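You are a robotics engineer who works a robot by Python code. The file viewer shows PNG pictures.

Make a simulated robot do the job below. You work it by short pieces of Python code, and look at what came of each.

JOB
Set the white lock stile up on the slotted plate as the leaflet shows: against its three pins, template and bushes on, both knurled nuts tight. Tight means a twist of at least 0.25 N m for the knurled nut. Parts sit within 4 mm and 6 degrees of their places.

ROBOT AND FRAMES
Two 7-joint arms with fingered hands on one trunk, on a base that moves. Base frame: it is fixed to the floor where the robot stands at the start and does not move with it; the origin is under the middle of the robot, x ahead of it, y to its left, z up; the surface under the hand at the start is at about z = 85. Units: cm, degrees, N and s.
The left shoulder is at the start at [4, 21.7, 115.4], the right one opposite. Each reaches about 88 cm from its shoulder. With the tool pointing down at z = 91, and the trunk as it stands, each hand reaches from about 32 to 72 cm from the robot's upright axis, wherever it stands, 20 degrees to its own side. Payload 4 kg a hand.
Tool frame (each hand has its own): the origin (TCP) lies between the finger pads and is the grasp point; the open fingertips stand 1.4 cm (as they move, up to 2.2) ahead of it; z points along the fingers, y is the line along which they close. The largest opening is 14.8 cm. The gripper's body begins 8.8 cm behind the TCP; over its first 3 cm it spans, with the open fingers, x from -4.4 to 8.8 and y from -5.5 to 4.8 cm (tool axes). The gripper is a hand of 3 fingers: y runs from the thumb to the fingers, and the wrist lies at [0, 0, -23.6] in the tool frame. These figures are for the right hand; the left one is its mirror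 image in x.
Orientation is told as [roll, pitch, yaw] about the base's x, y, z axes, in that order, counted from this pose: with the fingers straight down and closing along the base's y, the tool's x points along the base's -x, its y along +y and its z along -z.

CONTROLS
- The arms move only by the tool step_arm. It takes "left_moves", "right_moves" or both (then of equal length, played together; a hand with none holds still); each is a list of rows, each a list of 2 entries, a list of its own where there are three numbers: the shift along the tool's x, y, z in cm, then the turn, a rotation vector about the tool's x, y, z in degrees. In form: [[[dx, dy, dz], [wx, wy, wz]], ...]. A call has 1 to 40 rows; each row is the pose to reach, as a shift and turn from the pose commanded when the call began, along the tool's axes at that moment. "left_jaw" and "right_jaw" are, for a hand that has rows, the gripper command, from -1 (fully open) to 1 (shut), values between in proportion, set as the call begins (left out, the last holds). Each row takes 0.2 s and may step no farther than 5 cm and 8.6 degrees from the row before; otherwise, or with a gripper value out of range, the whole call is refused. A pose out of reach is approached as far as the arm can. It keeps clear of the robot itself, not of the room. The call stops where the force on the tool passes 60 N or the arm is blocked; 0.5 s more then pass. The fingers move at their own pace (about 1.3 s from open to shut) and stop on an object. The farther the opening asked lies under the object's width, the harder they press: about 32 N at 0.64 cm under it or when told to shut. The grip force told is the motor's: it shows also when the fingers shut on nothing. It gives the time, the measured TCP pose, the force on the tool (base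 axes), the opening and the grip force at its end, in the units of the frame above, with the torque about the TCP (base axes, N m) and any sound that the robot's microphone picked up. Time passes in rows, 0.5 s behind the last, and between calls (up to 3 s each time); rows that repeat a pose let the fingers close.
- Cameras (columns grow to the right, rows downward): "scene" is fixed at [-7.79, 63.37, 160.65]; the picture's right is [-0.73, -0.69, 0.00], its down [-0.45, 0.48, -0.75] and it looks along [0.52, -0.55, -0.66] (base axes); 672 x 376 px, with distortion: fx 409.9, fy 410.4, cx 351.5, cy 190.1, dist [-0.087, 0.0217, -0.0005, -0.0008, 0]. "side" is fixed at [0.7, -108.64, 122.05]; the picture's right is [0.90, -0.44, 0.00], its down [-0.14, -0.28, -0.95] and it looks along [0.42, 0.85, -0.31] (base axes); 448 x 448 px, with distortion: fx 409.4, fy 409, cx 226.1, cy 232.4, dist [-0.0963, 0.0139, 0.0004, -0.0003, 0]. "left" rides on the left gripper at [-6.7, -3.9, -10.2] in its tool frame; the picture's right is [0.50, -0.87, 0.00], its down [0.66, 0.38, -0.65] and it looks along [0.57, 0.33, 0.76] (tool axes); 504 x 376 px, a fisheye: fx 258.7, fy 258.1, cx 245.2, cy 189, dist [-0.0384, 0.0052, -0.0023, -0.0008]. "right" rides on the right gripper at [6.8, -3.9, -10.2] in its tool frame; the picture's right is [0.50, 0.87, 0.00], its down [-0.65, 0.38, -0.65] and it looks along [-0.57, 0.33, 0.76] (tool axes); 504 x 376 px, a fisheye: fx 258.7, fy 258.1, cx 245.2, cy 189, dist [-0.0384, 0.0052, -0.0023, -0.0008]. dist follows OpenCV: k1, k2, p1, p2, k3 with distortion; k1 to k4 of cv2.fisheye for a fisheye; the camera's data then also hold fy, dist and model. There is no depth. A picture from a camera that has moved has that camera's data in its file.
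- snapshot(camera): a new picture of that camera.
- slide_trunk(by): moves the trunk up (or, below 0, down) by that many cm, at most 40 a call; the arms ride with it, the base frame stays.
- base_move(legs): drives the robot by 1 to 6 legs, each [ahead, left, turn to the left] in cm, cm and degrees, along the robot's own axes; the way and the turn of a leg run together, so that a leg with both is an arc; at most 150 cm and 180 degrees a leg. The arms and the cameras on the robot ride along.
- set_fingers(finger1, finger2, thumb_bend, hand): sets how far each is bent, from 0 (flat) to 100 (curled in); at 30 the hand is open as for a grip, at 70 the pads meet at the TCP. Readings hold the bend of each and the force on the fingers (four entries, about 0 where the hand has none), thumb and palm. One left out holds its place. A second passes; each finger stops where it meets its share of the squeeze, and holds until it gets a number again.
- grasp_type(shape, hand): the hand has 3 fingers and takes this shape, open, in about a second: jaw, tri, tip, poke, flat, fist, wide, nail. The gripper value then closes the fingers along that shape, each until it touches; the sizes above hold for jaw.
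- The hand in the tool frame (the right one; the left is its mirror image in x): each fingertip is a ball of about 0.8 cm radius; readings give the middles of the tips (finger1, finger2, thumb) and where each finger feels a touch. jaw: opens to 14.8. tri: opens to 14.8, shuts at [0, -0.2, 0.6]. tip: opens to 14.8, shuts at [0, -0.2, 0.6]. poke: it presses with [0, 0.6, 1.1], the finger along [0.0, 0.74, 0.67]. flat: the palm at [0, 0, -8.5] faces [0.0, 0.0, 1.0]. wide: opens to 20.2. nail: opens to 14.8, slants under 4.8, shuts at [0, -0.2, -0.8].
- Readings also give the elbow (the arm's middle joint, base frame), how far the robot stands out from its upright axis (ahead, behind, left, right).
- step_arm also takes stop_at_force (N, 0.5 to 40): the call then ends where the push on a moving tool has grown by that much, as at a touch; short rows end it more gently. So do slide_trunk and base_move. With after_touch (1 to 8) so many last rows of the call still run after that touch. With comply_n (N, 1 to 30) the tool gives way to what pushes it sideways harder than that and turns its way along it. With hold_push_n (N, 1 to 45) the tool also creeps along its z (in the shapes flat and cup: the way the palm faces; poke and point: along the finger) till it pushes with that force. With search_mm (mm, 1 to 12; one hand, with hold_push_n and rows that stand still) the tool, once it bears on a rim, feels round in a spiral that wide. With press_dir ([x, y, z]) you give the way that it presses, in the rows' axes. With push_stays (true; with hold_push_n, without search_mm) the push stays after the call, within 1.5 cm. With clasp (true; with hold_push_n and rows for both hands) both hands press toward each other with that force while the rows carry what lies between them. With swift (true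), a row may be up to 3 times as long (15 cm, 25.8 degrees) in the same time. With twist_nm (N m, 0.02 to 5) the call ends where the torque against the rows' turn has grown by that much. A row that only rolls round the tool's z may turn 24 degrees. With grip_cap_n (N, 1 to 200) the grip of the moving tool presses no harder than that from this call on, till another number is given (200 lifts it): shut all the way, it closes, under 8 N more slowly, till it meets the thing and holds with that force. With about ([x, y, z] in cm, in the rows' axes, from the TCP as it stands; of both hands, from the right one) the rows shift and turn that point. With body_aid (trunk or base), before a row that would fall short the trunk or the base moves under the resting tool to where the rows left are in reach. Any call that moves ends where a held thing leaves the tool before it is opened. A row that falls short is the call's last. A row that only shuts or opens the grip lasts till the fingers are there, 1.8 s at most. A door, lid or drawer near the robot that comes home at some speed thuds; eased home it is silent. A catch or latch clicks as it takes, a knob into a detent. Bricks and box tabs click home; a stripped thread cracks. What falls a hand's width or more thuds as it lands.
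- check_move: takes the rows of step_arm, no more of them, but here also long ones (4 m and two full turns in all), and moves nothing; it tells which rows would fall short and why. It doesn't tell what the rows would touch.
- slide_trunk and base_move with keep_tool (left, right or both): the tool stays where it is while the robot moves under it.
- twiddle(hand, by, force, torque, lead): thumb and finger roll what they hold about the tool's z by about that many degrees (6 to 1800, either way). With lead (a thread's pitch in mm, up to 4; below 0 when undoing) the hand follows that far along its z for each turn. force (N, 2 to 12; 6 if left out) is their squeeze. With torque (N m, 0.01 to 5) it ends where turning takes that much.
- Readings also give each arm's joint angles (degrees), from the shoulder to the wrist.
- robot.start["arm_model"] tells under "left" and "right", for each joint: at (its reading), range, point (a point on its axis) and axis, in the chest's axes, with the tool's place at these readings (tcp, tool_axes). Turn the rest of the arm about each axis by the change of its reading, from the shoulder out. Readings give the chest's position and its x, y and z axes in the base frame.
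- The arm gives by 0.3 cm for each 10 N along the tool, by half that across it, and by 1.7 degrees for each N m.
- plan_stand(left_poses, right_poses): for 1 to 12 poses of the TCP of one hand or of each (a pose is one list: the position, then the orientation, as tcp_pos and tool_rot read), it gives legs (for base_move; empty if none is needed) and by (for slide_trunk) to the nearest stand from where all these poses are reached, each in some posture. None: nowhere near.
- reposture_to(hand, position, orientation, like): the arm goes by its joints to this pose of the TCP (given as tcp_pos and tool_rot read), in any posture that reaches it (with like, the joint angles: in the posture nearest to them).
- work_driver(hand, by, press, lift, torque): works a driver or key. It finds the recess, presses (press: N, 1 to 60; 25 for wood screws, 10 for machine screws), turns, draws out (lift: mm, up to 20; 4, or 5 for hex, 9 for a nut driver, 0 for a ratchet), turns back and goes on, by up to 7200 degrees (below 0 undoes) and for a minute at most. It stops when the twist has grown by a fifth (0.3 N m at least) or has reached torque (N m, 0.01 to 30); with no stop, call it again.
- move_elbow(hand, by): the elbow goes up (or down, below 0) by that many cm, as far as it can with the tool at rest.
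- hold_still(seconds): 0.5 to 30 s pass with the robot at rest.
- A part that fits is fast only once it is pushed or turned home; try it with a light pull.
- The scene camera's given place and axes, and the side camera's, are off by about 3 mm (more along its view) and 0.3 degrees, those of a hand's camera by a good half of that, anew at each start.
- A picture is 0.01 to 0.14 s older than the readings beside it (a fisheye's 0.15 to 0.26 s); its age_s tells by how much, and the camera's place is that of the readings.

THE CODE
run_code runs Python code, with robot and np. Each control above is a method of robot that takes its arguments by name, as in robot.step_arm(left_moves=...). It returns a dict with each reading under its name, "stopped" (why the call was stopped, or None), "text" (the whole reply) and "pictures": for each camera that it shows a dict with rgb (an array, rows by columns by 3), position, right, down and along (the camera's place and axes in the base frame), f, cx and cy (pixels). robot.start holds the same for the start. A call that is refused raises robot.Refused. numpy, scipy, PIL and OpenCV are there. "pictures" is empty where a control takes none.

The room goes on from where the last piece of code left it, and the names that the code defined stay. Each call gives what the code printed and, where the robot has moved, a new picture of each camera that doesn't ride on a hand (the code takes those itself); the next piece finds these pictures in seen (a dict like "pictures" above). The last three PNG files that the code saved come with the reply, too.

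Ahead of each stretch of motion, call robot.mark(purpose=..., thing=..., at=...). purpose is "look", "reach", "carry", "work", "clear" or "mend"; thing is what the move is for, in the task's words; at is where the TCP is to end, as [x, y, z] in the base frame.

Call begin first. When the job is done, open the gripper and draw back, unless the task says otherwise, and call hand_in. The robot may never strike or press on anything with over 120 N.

Request:
begin()

```text
The code runs in /workdir/runs/start0.
t: 0.0
left_tcp_pos: [45.02, 4.3, 115.43]
left_tool_rot: [0.0, 0.2, 0.2]
left_ft_force: [0.8, -0.7, -0.1]
left_wrist_torque: [-0.02, 0.0, 0.01]
left_finger_gap: 14.79
left_grip_force: 0.0
left_shape: jaw
left_bend: [30.0, 30.0, 30.0]
left_finger forces: [0.1, 0.0, 0.0, 0.1, 0.0, 0.1]
left_fingertips: [[-7.06, 4.09, 0.61], [7.15, 4.09, 0.64], [0.01, -8.13, 0.55]]
left_joint angles: [122.5, 18.1, -93.3, 90.4, -99.4, 119.0, -56.9]
left_elbow: [34.1, 30.16, 134.66]
right_tcp_pos: [34.38, -29.46, 115.12]
right_tool_rot: [0.0, 0.0, 0.0]
right_ft_force: [0.7, 0.3, 0.7]
right_wrist_torque: [0.03, 0.0, -0.01]
right_finger_gap: 14.76
right_grip_force: 0.1
right_shape: jaw
right_bend: [30.0, 30.0, 30.0]
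right_finger forces: [0.1, 0.1, 0.0, 0.0, 0.0, 0.1]
right_fingertips: [[7.04, 4.08, 0.56], [-7.1, 4.11, 0.64], [-0.03, -8.22, 0.59]]
right_joint angles: [116.6, 58.7, -74.6, 118.5, -121.8, 153.4, 94.5]
right_elbow: [23.0, -51.08, 125.75]
trunk travel left (down, up): [-32.5, 18.1]
robot x, y, heading: [0.3, -0.34, -0.0]
stands out: [54.5, 27.6, 36.3, 58.7]
chest position: [0.52, -0.24, 115.29]
chest axes: [[1.0, 0.0, -0.004], [0.0, 1.0, 0.0012], [0.004, -0.0012, 1.0]]
at 0 s; pictures: scene, side
```

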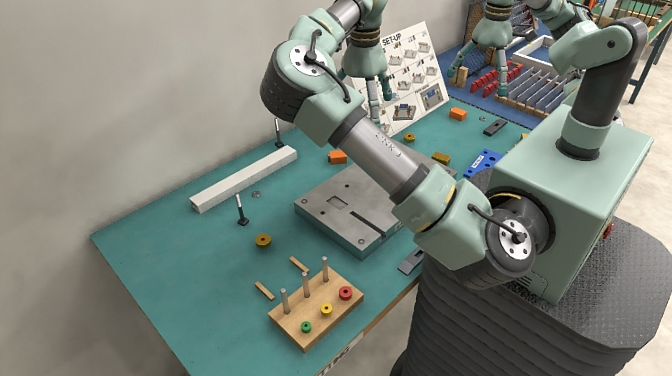

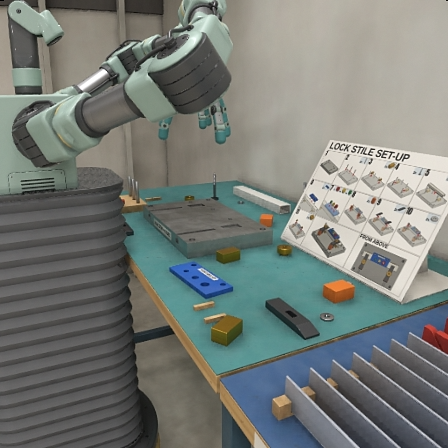

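```python
from PIL import Image
import cv2, json
print(robot.start.keys())
P={}
for c in ['scene','side','left','right']:
    r=robot.snapshot(camera=c)
    print(r.keys() if c=='scene' else '')
    p=r['pictures'][c]; P[c]=p
    print(c,{k:v for k,v in p.items() if k!='rgb'})
    Image.fromarray(p['rgb']).save(f'{c}0.png')
print(robot.start['arm_model'])
def up(rgb,box,s,name):
    im=Image.fromarray(rgb).crop(box); im=im.resize((int(im.width*s),int(im.height*s)),Image.LANCZOS); im.save(name)
up(P['left']['rgb'],(0,0,504,376),2.5,'a.png')
up(P['right']['rgb'],(0,0,504,376),2.5,'b.png')
up(P['side']['rgb'],(270,130,448,310),6,'c.png')
```

```text
dict_keys(['stopped', 'text', 't', 'left_tcp_pos', 'left_tool_rot', 'left_ft_force', 'left_wrist_torque', 'left_finger_gap', 'left_grip_force', 'left_shape', 'left_bend', 'left_finger forces', 'left_fingertips', 'left_joint angles', 'left_elbow', 'right_tcp_pos', 'right_tool_rot', 'right_ft_force', 'right_wrist_torque', 'right_finger_gap', 'right_grip_force', 'right_shape', 'right_bend', 'right_finger forces', 'right_fingertips', 'right_joint angles', 'right_elbow', 'trunk travel left (down, up)', 'robot x, y, heading', 'stands out', 'chest position', 'chest axes', 'pictures', 'arm_model'])
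dict_keys(['stopped', 'text', 'taken', 'pictures'])
scene {'position': array([ -7.79,  63.37, 160.65]), 'right': array([-0.7262, -0.6875,  0.    ]), 'down': array([-0.4522,  0.4776, -0.7533]), 'along': array([ 0.5179, -0.547 , -0.6577]), 'f': 409.9, 'cx': 351.5, 'cy': 190.1, 'fy': 410.4, 'dist': array([-0.087 ,  0.0217, -0.0005, -0.0008,  0.    ]), 'model': 'radial', 'age_s': 0.025}

side {'position': array([   0.7 , -108.64,  122.05]), 'right': array([ 0.898 , -0.4401,  0.    ]), 'down': array([-0.1372, -0.2799, -0.9502]), 'along': array([ 0.4181,  0.8532, -0.3117]), 'f': 409.4, 'cx': 226.1, 'cy': 232.4, 'fy': 409.0, 'dist': array([-0.0963,  0.0139,  0.0004, -0.0003,  0.    ]), 'model': 'radial', 'age_s': 0.021}

left {'position': array([ 51.98,   0.58, 125.63]), 'right': array([-4.968e-01, -8.679e-01,  3.000e-04]), 'down': array([-0.6555,  0.3754,  0.6553]), 'along': array([-0.5688,  0.3253, -0.7554]), 'f': 258.7, 'cx': 245.2, 'cy': 189.0, 'fy': 258.1, 'dist': array([-0.0384,  0.0052, -0.0023, -0.0008]), 'model': 'fisheye', 'age_s': 0.185}

right {'position': array([ 27.58, -33.34, 125.26]), 'right': array([-0.5007,  0.8656,  0.0026]), 'down': array([0.6565, 0.3777, 0.6531]), 'along': array([ 0.5642,  0.3287, -0.7574]), 'f': 258.7, 'cx': 245.2, 'cy': 189.0, 'fy': 258.1, 'dist': array([-0.0384,  0.0052, -0.0023, -0.0008]), 'model': 'fisheye', 'age_s': 0.188}
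{'left': {'at': [122.54, 18.07, -93.27, 90.37, -99.4, 118.98, -56.94], 'range': [[-66.0, 170.0], [-23.0, 147.0], [-147.0, 147.0], [2.0, 144.0], [-164.0, 164.0], [-164.0, 164.0], [-172.0, 172.0]], 'point': [[3.53, 14.78, 0.08], [3.53, 21.8, 0.07], [12.29, 25.2, 5.7], [33.6, 30.3, 19.21], [38.56, 22.76, 21.81], [43.96, 4.8, 24.03], [43.99, 4.78, 18.53]], 'axis': [[0.0, -1.0, 0.0012], [-0.5413, 0.001, 0.8408], [-0.7993, -0.3108, -0.5142], [0.5256, 0.0532, -0.8491], [-0.2861, 0.951, -0.1175], [0.4671, 0.7284, 0.5013], [-0.0065, 0.0027, 1.0]], 'slides': [False, False, False, False, False, False, False], 'tcp': [44.11, 4.73, 0.46], 'tool_axes': [[-1.0, -0.0028, -0.0065], [-0.0028, 1.0, -0.0027], [0.0065, -0.0027, -1.0]]}, 'right': {'at': [116.63, 58.71, -74.65, 118.53, -121.82, 153.37, 94.5], 'range': [[-66.0, 170.0], [-23.0, 147.0], [-147.0, 147.0], [2.0, 144.0], [-164.0, 164.0], [-164.0, 164.0], [-172.0, 172.0]], 'point': [[3.53, -14.5, 0.11], [3.53, -21.51, 0.12], [8.61, -30.87, 2.71], [22.3, -51.21, 10.56], [27.25, -45.2, 15.8], [33.28, -29.17, 23.77], [33.32, -29.18, 18.27]], 'axis': [[0.0, -1.0, 0.0012], [0.4519, -0.0011, -0.8921], [0.4632, -0.8543, 0.2357], [-0.6376, -0.1366, 0.7581], [0.3195, 0.8486, 0.4216], [-0.0648, 0.8628, -0.5013], [0.0067, -0.0008, -1.0]], 'slides': [False, False, False, False, False, False, False], 'tcp': [33.44, -29.19, 0.2], 'tool_axes': [[-1.0, -0.0002, -0.0067], [-0.0002, 1.0, -0.0008], [0.0067, -0.0008, -1.0]]}}
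at 0 s; pictures: a.png, b.png, c.png
```

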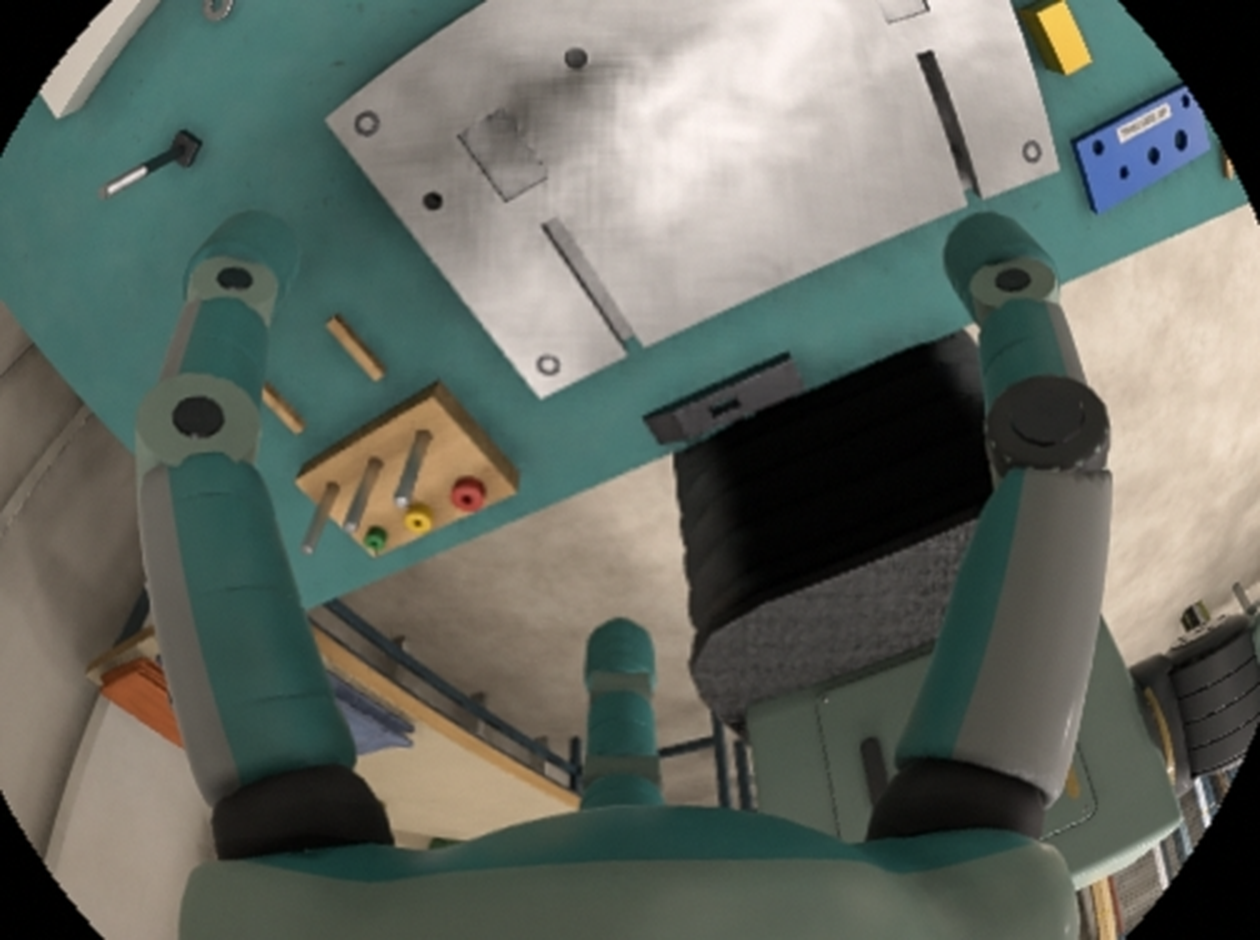

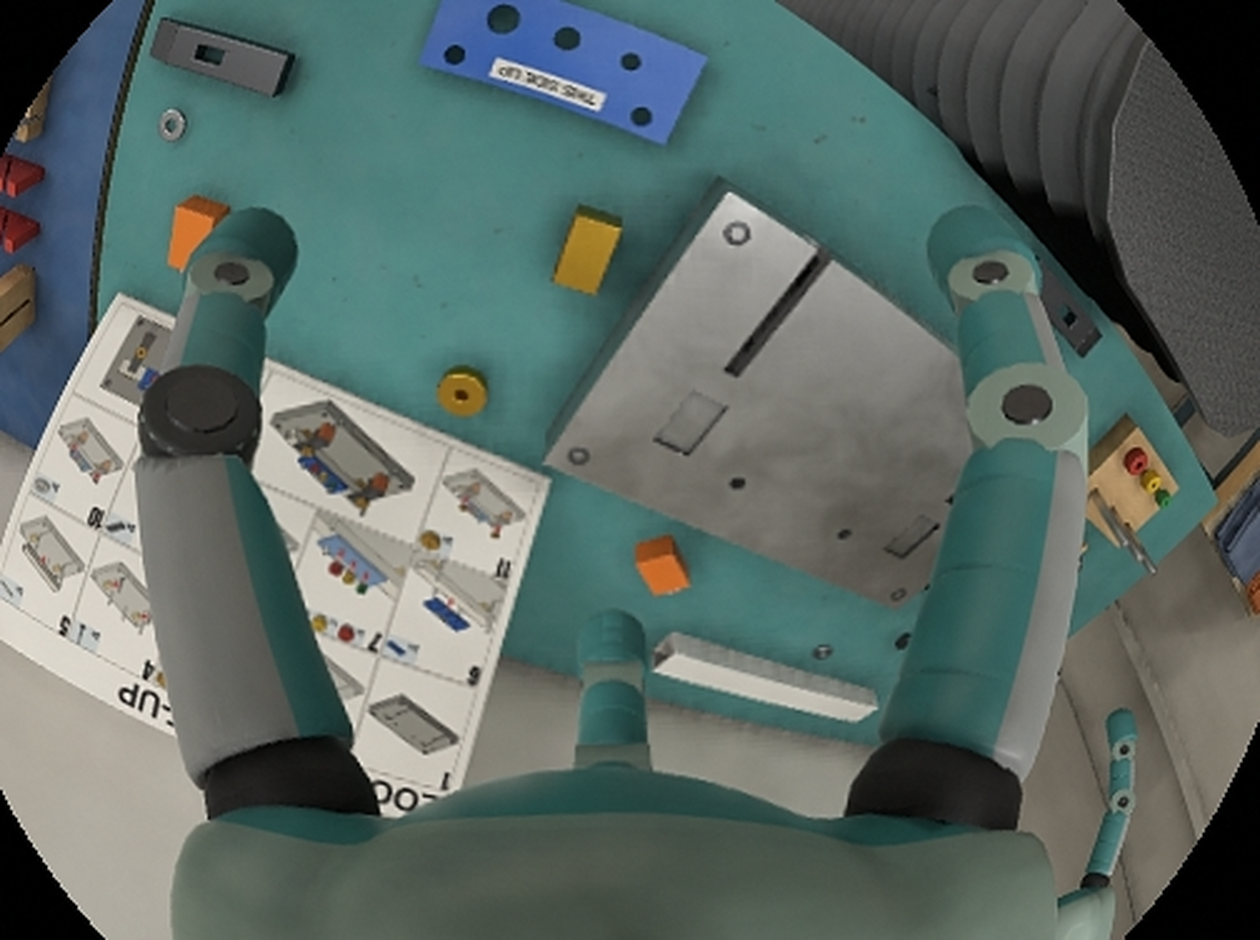

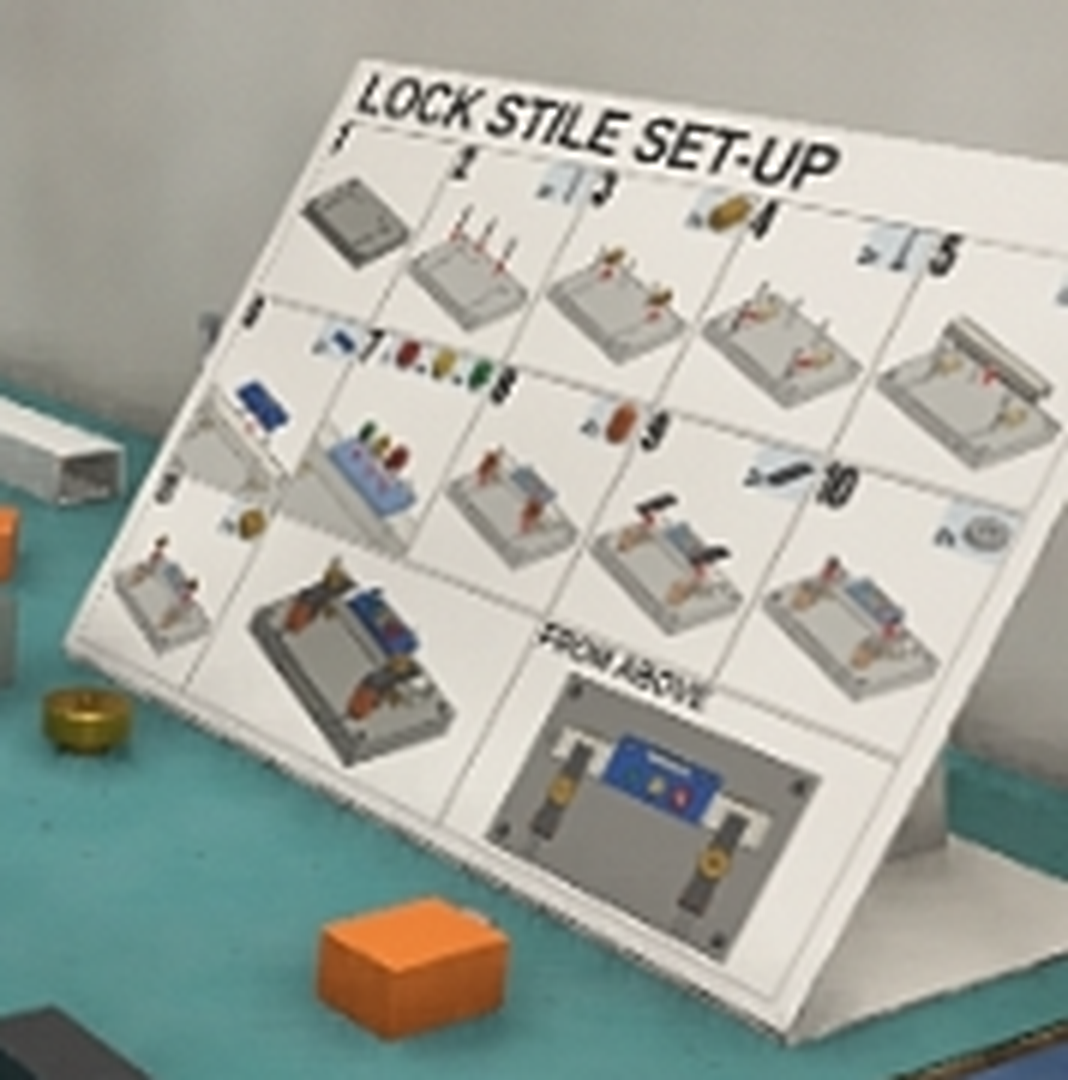

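```python
from scipy.spatial.transform import Rotation as Rot
from PIL import ImageDraw
def proj(p,X):
    X=np.asarray(X,float); d=X-p['position']
    x=d@p['right']; y=d@p['down']; z=d@p['along']
    k=p['dist']
    if p['model']=='fisheye':
        r=np.hypot(x,y); th=np.arctan2(r,z)
        td=th*(1+k[0]*th**2+k[1]*th**4+k[2]*th**6+k[3]*th**8)
        s=td/np.maximum(r,1e-9); u=x*s; v=y*s
        bad=th>1.35
    else:
        a=x/z;b=y/z;r2=a*a+b*b
        g=1+k[0]*r2+k[1]*r2**2+k[4]*r2**3
        u=a*g+2*k[2]*a*b+k[3]*(r2+2*a*a); v=b*g+k[2]*(r2+2*b*b)+2*k[3]*a*b
        bad=(z<=0)|(r2>2)
    U=np.stack([p['f']*u+p['cx'],p['fy']*v+p['cy']],-1)
    return np.where(np.asarray(bad)[...,None],-1000,U)
def ray(p,uv):
    K=np.array([[p['f'],0,p['cx']],[0,p['fy'],p['cy']],[0,0,1]])
    if p['model']=='fisheye':
        u=(uv[0]-p['cx'])/p['f']; v=(uv[1]-p['cy'])/p['fy']; td=np.hypot(u,v); k=p['dist']; th=td
        for i in range(30): th=td/(1+k[0]*th**2+k[1]*th**4+k[2]*th**6+k[3]*th**8)
        s=np.sin(th)/max(td,1e-9); d=np.array([u*s,v*s,np.cos(th)])
    else:
        q=cv2.undistortPoints(np.array([[uv]],float),K,p['dist'])[0,0]; d=np.array([q[0],q[1],1])
    d=d[0]*p['right']+d[1]*p['down']+d[2]*p['along']
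    return d/np.linalg.norm(d)
def onz(p,uv,z):
    d=ray(p,uv); return p['position']+d*(z-p['position'][2])/d[2]
def tri(obs):
    A=np.zeros((3,3));b=np.zeros(3)
    for p,uv in obs:
        d=ray(p,uv); M=np.eye(3)-np.outer(d,d); w=1/np.linalg.norm(p['position']-np.array([45,0,88]))**2
        A+=M*w;b+=M@p['position']*w
    X=np.linalg.solve(A,b)
    return X.round(2),[ (proj(p,X)-uv).round(1) for p,uv in obs]
def ortho(p,z,x0,x1,y0,y1,s,name=None,grid=5,marks=None):
    # picture: up=+x, left=+y ; s px per cm
    W=int((y1-y0)*s);H=int((x1-x0)*s)
    yy=y1-(np.arange(W)+.5)/s; xx=x1-(np.arange(H)+.5)/s
    X=np.stack(np.broadcast_arrays(xx[:,None],yy[None,:],z),-1)
    U=proj(p,X).astype(np.float32)
    im=Image.fromarray(cv2.remap(p['rgb'],U[...,0],U[...,1],cv2.INTER_CUBIC))
    d=ImageDraw.Draw(im,'RGBA')
    if grid:
        for x in np.arange(np.ceil(x0/grid)*grid,x1,grid):
            d.line([(0,(x1-x)*s),(W,(x1-x)*s)],fill=(255,255,0,70)); d.text((2,(x1-x)*s),f'{x:g}',fill=(255,0,0,255))
        for y in np.arange(np.ceil(y0/grid)*grid,y1,grid):
            d.line([((y1-y)*s,0),((y1-y)*s,H)],fill=(255,255,0,70)); d.text(((y1-y)*s+2,2),f'{y:g}',fill=(255,0,0,255))
    for m in (marks or []):
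        u,v=(y1-m[1])*s,(x1-m[0])*s
        d.line([(u-5,v),(u+5,v)],fill=(255,0,255,255)); d.line([(u,v-5),(u,v+5)],fill=(255,0,255,255))
    if name: im.save(name)
    return im
def zoom(p,box,s,name=None,marks=None,step=10):
    rgb=p['rgb']
    im=Image.fromarray(rgb).crop(box); im=im.resize((int(im.width*s),int(im.height*s)),Image.BICUBIC)
    d=ImageDraw.Draw(im,'RGBA')
    for u in range(-(-box[0]//step)*step,box[2],step):
        x=(u-box[0]+.5)*s; d.line([(x,0),(x,8)],fill=(255,0,0,255)); d.text((x+2,8),str(u),fill=(255,0,0,255))
    for v in range(-(-box[1]//step)*step,box[3],step):
        y=(v-box[1]+.5)*s; d.line([(0,y),(8,y)],fill=(255,0,0,255)); d.text((10,y-4),str(v),fill=(255,0,0,255))
    for m in (marks or []):
        u,v=proj(p,m) if len(m)==3 else m
        x=(u-box[0]+.5)*s;y=(v-box[1]+.5)*s
        d.line([(x-4,y),(x+4,y)],fill=(255,0,255,255)); d.line([(x,y-4),(x,y+4)],fill=(255,0,255,255))
    if name: im.save(name)
    return im
ortho(P['scene'],85,15,85,-65,60,11,'a.png')
ortho(P['right'],85,15,85,-65,60,11,'b.png')
ortho(P['left'],85,15,85,-65,60,11,'c.png')
```

```text
at 0 s; pictures: a.png, b.png, c.png
```

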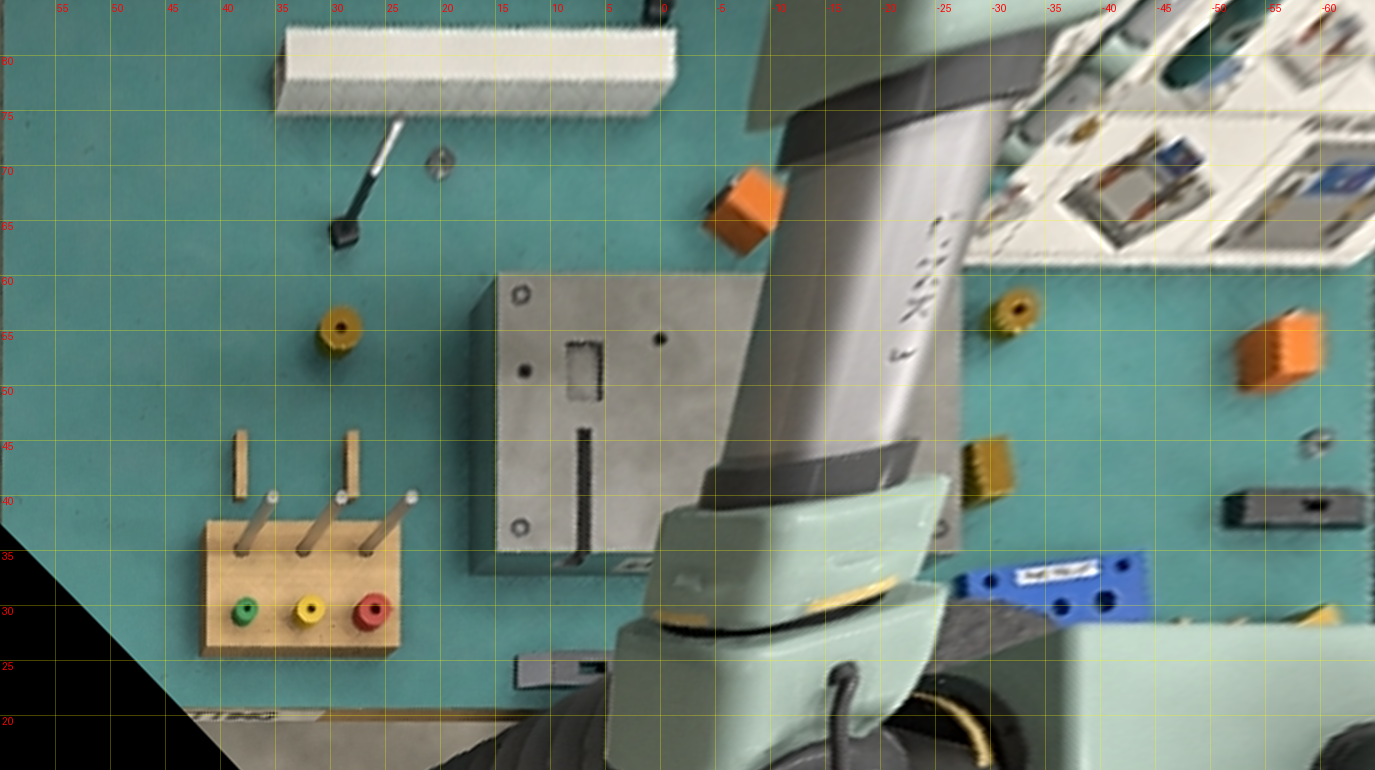

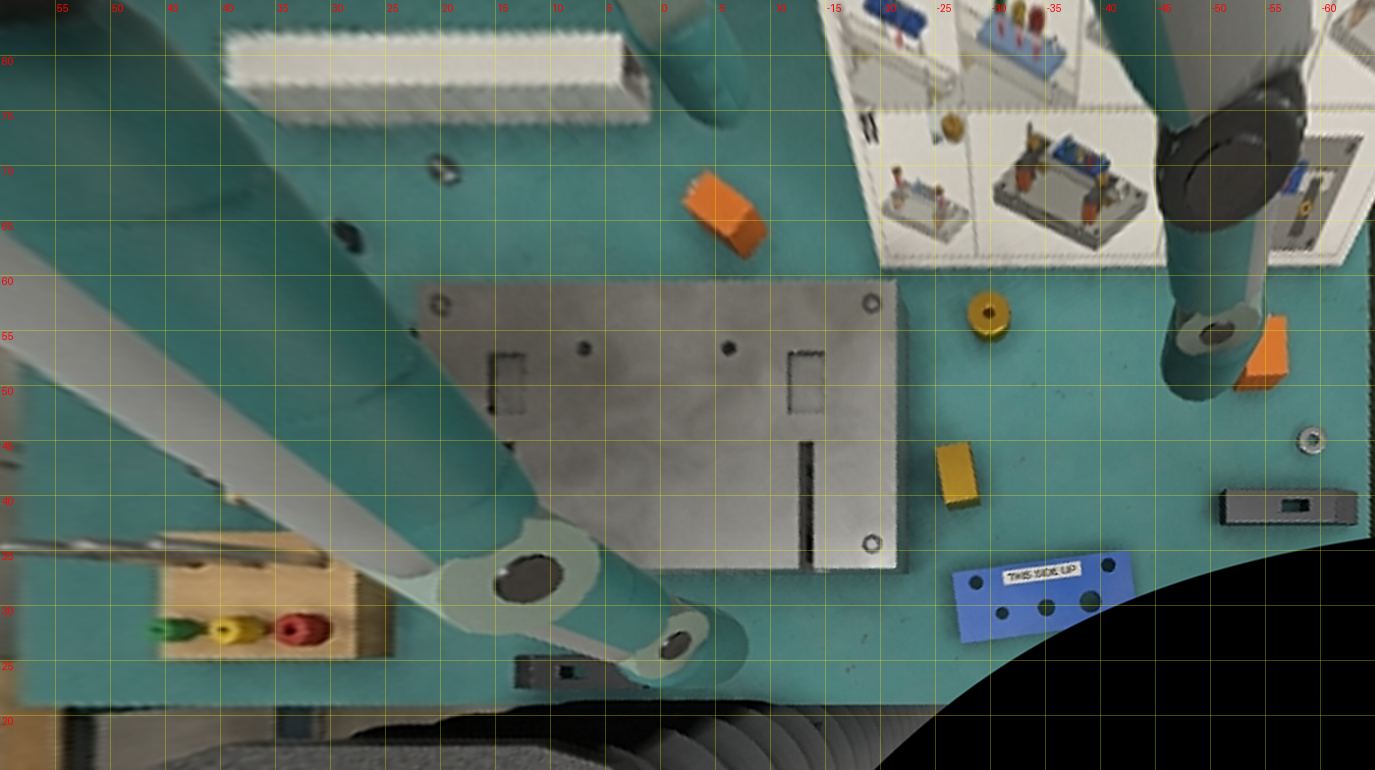

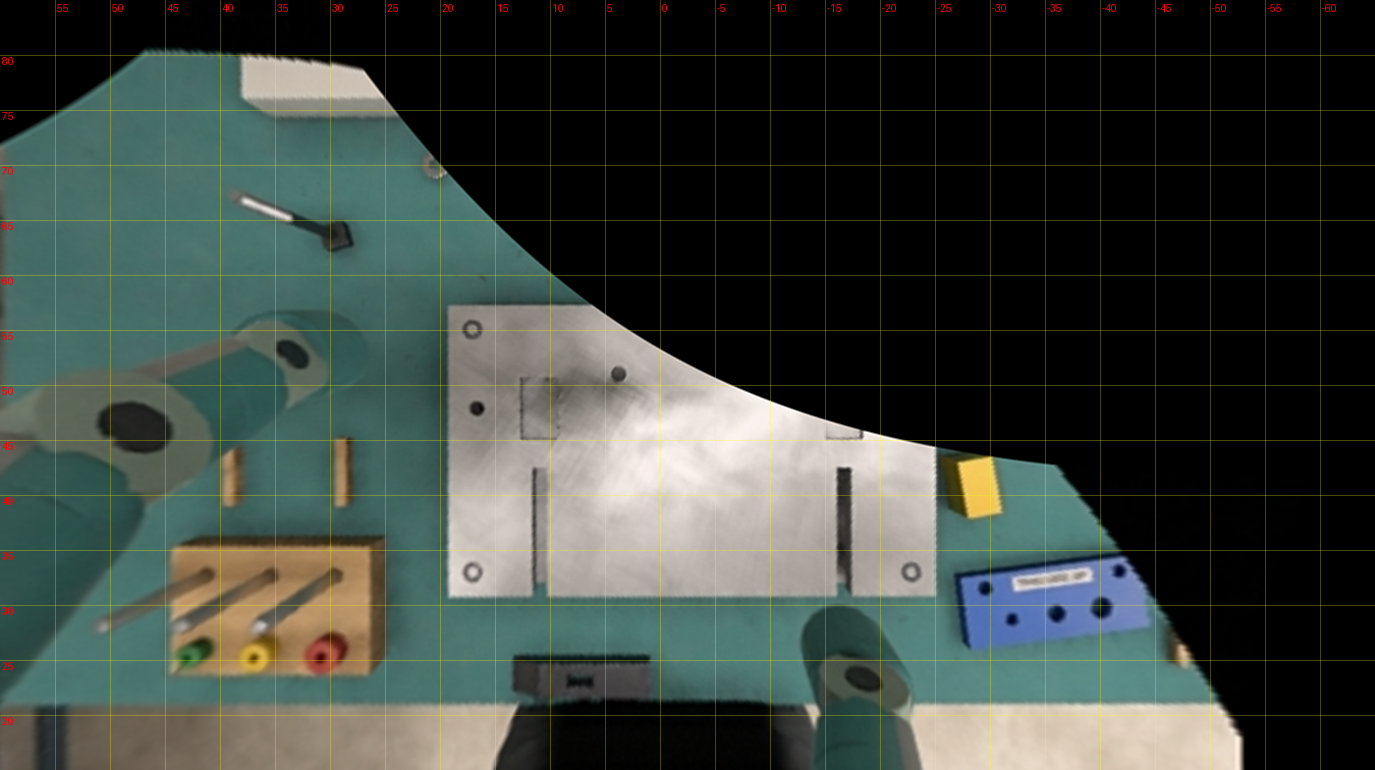

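```python
zoom(P['side'],(130,160,360,350),5.5,'a.png')
zoom(P['scene'],(180,100,420,360),4.5,'b.png')
zoom(P['scene'],(340,10,560,200),5.5,'c.png')
```

```text
at 0 s; pictures: a.png, b.png, c.png
```

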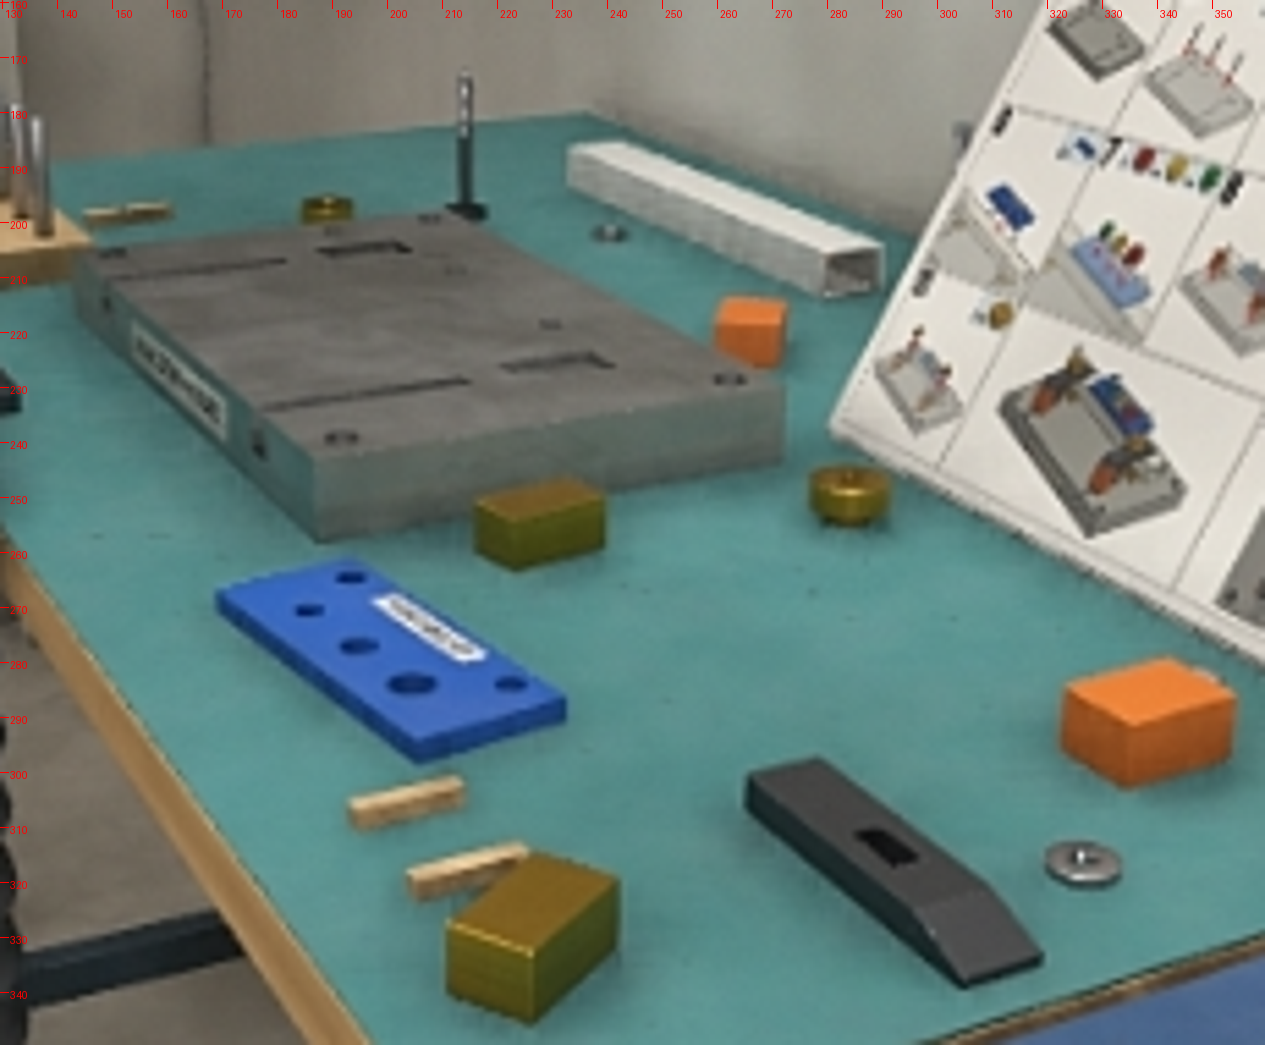

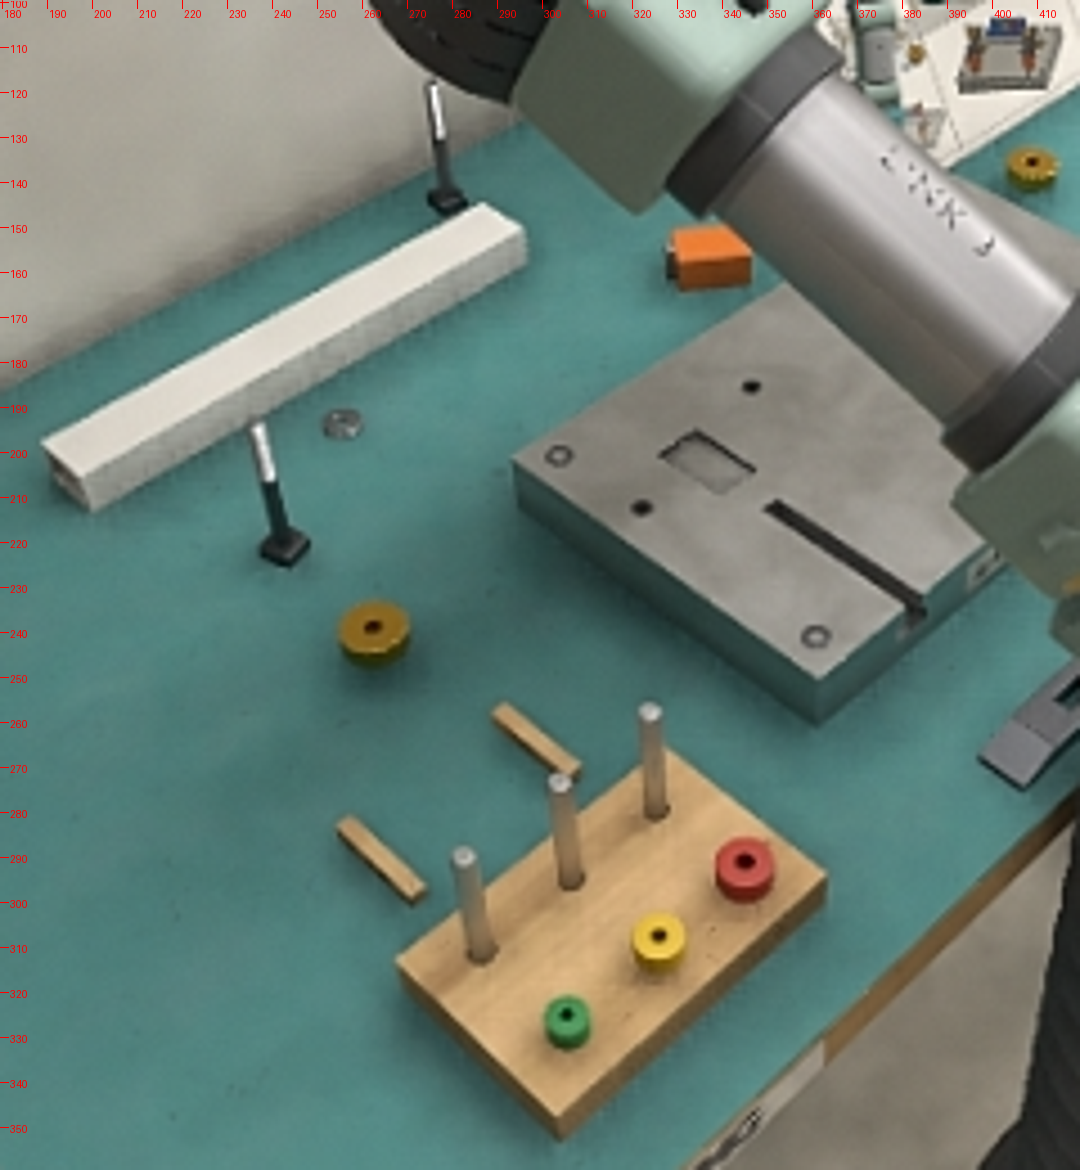

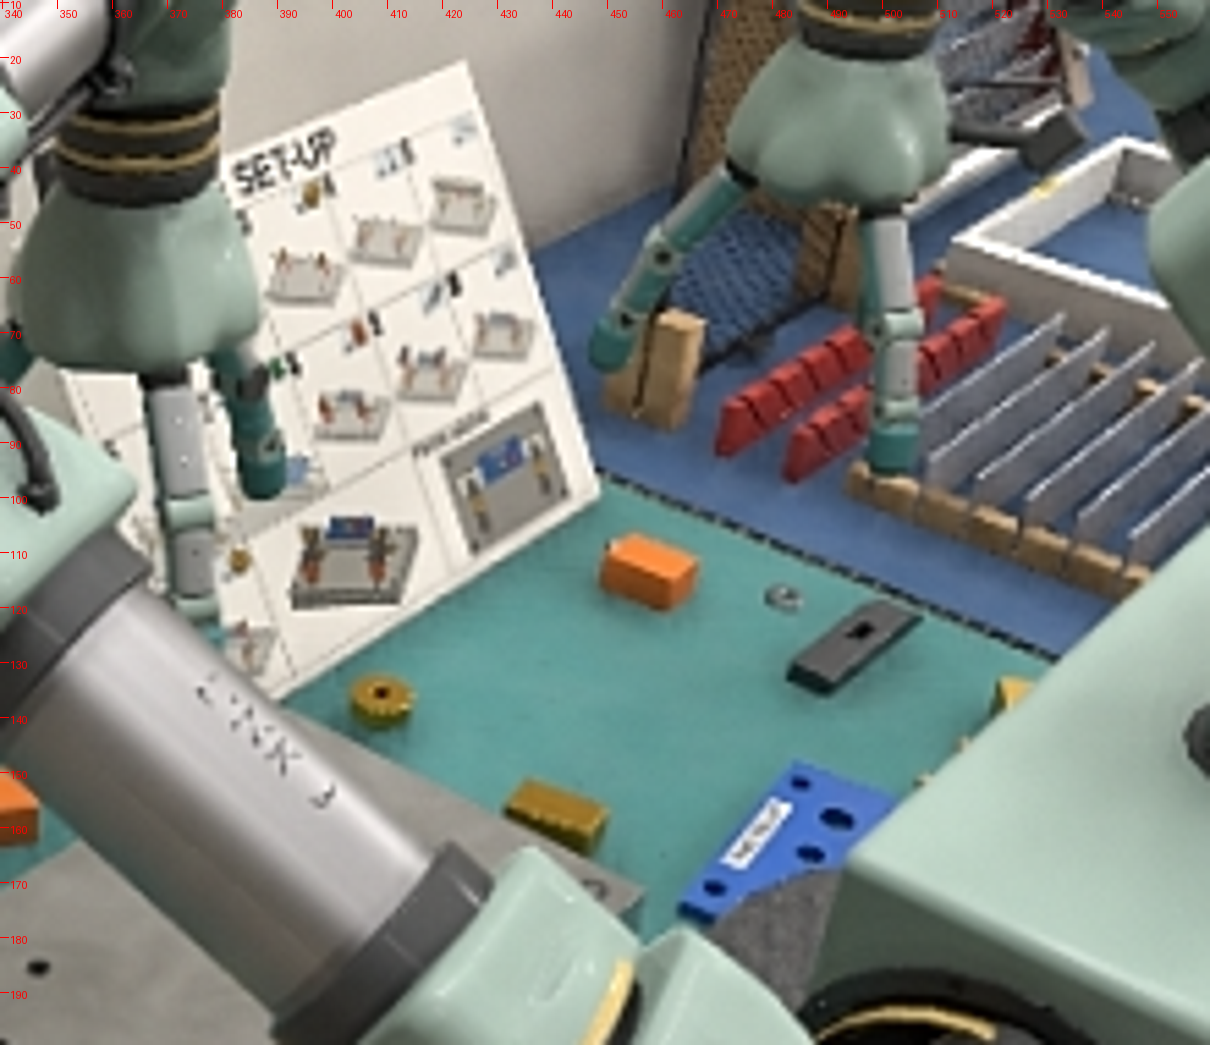

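```python
S,D,L,Rr=P['scene'],P['side'],P['left'],P['right']
print('leaf BL',tri([(D,(281,238)),(Rr,(219.3,192))]))
print('leaf BR',tri([(D,(402,304)),(Rr,(47.6,117)),(S,(448.5,99.5))]))
d=ray(D,(330,140)); print('leaf TL',D['position']+d*(-20-D['position'][1])/d[1])
d=ray(S,(424,21)); print('leaf TR',S['position']+d*(-61.5-S['position'][1])/d[1])
print('plate FL screw',tri([(S,(360.8,240.8)),(L,(218.8,145.6)),(D,(150,205.5))]))
print('plate BL screw',tri([(S,(303.6,200.8)),(L,(146.3,49)),(D,(207.7,199.1)),(Rr,(358.6,237.5))]))
print('plate FR screw',tri([(L,(412.4,60.4)),(D,(191.7,239.2)),(Rr,(294.3,93))]))
print('plate BR screw',tri([(D,(262.2,228.3)),(Rr,(231,182))]))
print('hole1',tri([(S,(322,212.3)),(L,(172.8,80)),(D,(190,201.4))]))
print('hole2',tri([(S,(346.4,185.3)),(L,(229.8,23)),(D,(212.5,208.6)),(Rr,(337.2,213.2))]))
print('hole3',tri([(D,(229.7,218.5)),(Rr,(294.7,193))]))
print('far bolt top',tri([(S,(275.4,118)),(D,(304.5,182))]), onz(S,(278.3,144),85.4))
print('near bolt top',tri([(S,(236.6,193.6)),(D,(214.1,173)),(L,(41,76))]), onz(S,(242.7,221),85.4))
print('pin top',tri([(S,(324,257.6)),(L,(161,199.5)),(D,(136.2,181))]))
print('pin top',tri([(S,(303.8,273.4)),(L,(140,209.5)),(D,(132.3,178.6))]))
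print('pin top',tri([(S,(282.4,290)),(L,(123,219))]))
print('plate bottom corner',tri([(S,(361,260)),(D,(143,214))]))
zoom(L,(90,110,260,240),7,'a.png')
zoom(L,(110,0,280,130),7,'b.png')
zoom(Rr,(200,50,400,260),5.5,'c.png')
```

```text
leaf BL (array([ 60.46, -20.36,  85.68]), [array([-0.7,  0.4]), array([-0.1,  0.1])])
leaf BR (array([ 60.76, -61.74,  85.24]), [array([-1.7, -0.4]), array([-0.5, -0.2]), array([-1.2,  0.7])])
leaf TL [ 75.65862557 -20.         111.6353641 ]
leaf TR [ 74.8779027  -61.5        111.61581351]
plate FL screw (array([34.86, 15.38, 89.16]), [array([-0.6, -0.6]), array([0.1, 0.4]), array([1.3, 1.4])])
plate BL screw (array([54.74, 15.42, 88.75]), [array([-0.2,  0.9]), array([ 0.6, -0.4]), array([0.5, 2.4]), array([0.7, 1. ])])
plate FR screw (array([ 34.78, -20.6 ,  88.97]), [array([0.2, 0.1]), array([1. , 1.9]), array([0.4, 0.4])])
plate BR screw (array([ 54.08, -20.86,  89.52]), [array([-0.7,  0.4]), array([-0.1,  0.1])])
hole1 (array([48.25, 14.96, 89.24]), [array([-0.1, -0.9]), array([-0. ,  0.3]), array([0.8, 1. ])])
hole2 (array([51.04,  3.41, 88.76]), [array([-0.5,  0.8]), array([ 0.6, -0.1]), array([0.4, 2.4]), array([0.5, 1. ])])
hole3 (array([50.31, -9.44, 89.75]), [array([-0.4,  0.2]), array([-0.1,  0.1])])
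far bolt top (array([83.45,  0.79, 95.5 ]), [array([-0.1, -0.4]), array([-0.2,  0.4])]) [84.03425123  0.62082915 85.4       ]
near bolt top (array([63.32, 28.82, 95.33]), [array([-0.2, -1.2]), array([0.5, 1.1]), array([-0. ,  0.3])]) [63.53724405 28.92301365 85.4       ]
pin top (array([33.78, 27.59, 94.81]), [array([ 0.4, -1. ]), array([-0.1,  0.4]), array([1. , 2.2])])
pin top (array([33.84, 33.17, 94.68]), [array([ 0.3, -0.9]), array([-0.1,  0.4]), array([1.2, 2.1])])
pin top (array([33.72, 38.73, 94.52]), [array([0.6, 0.2]), array([-0.1, -0. ])])
plate bottom corner (array([32.44, 17.83, 86.37]), [array([-0.5, -0.6]), array([-0.6,  0.4])])
at 0 s; pictures: a.png, b.png, c.png
```

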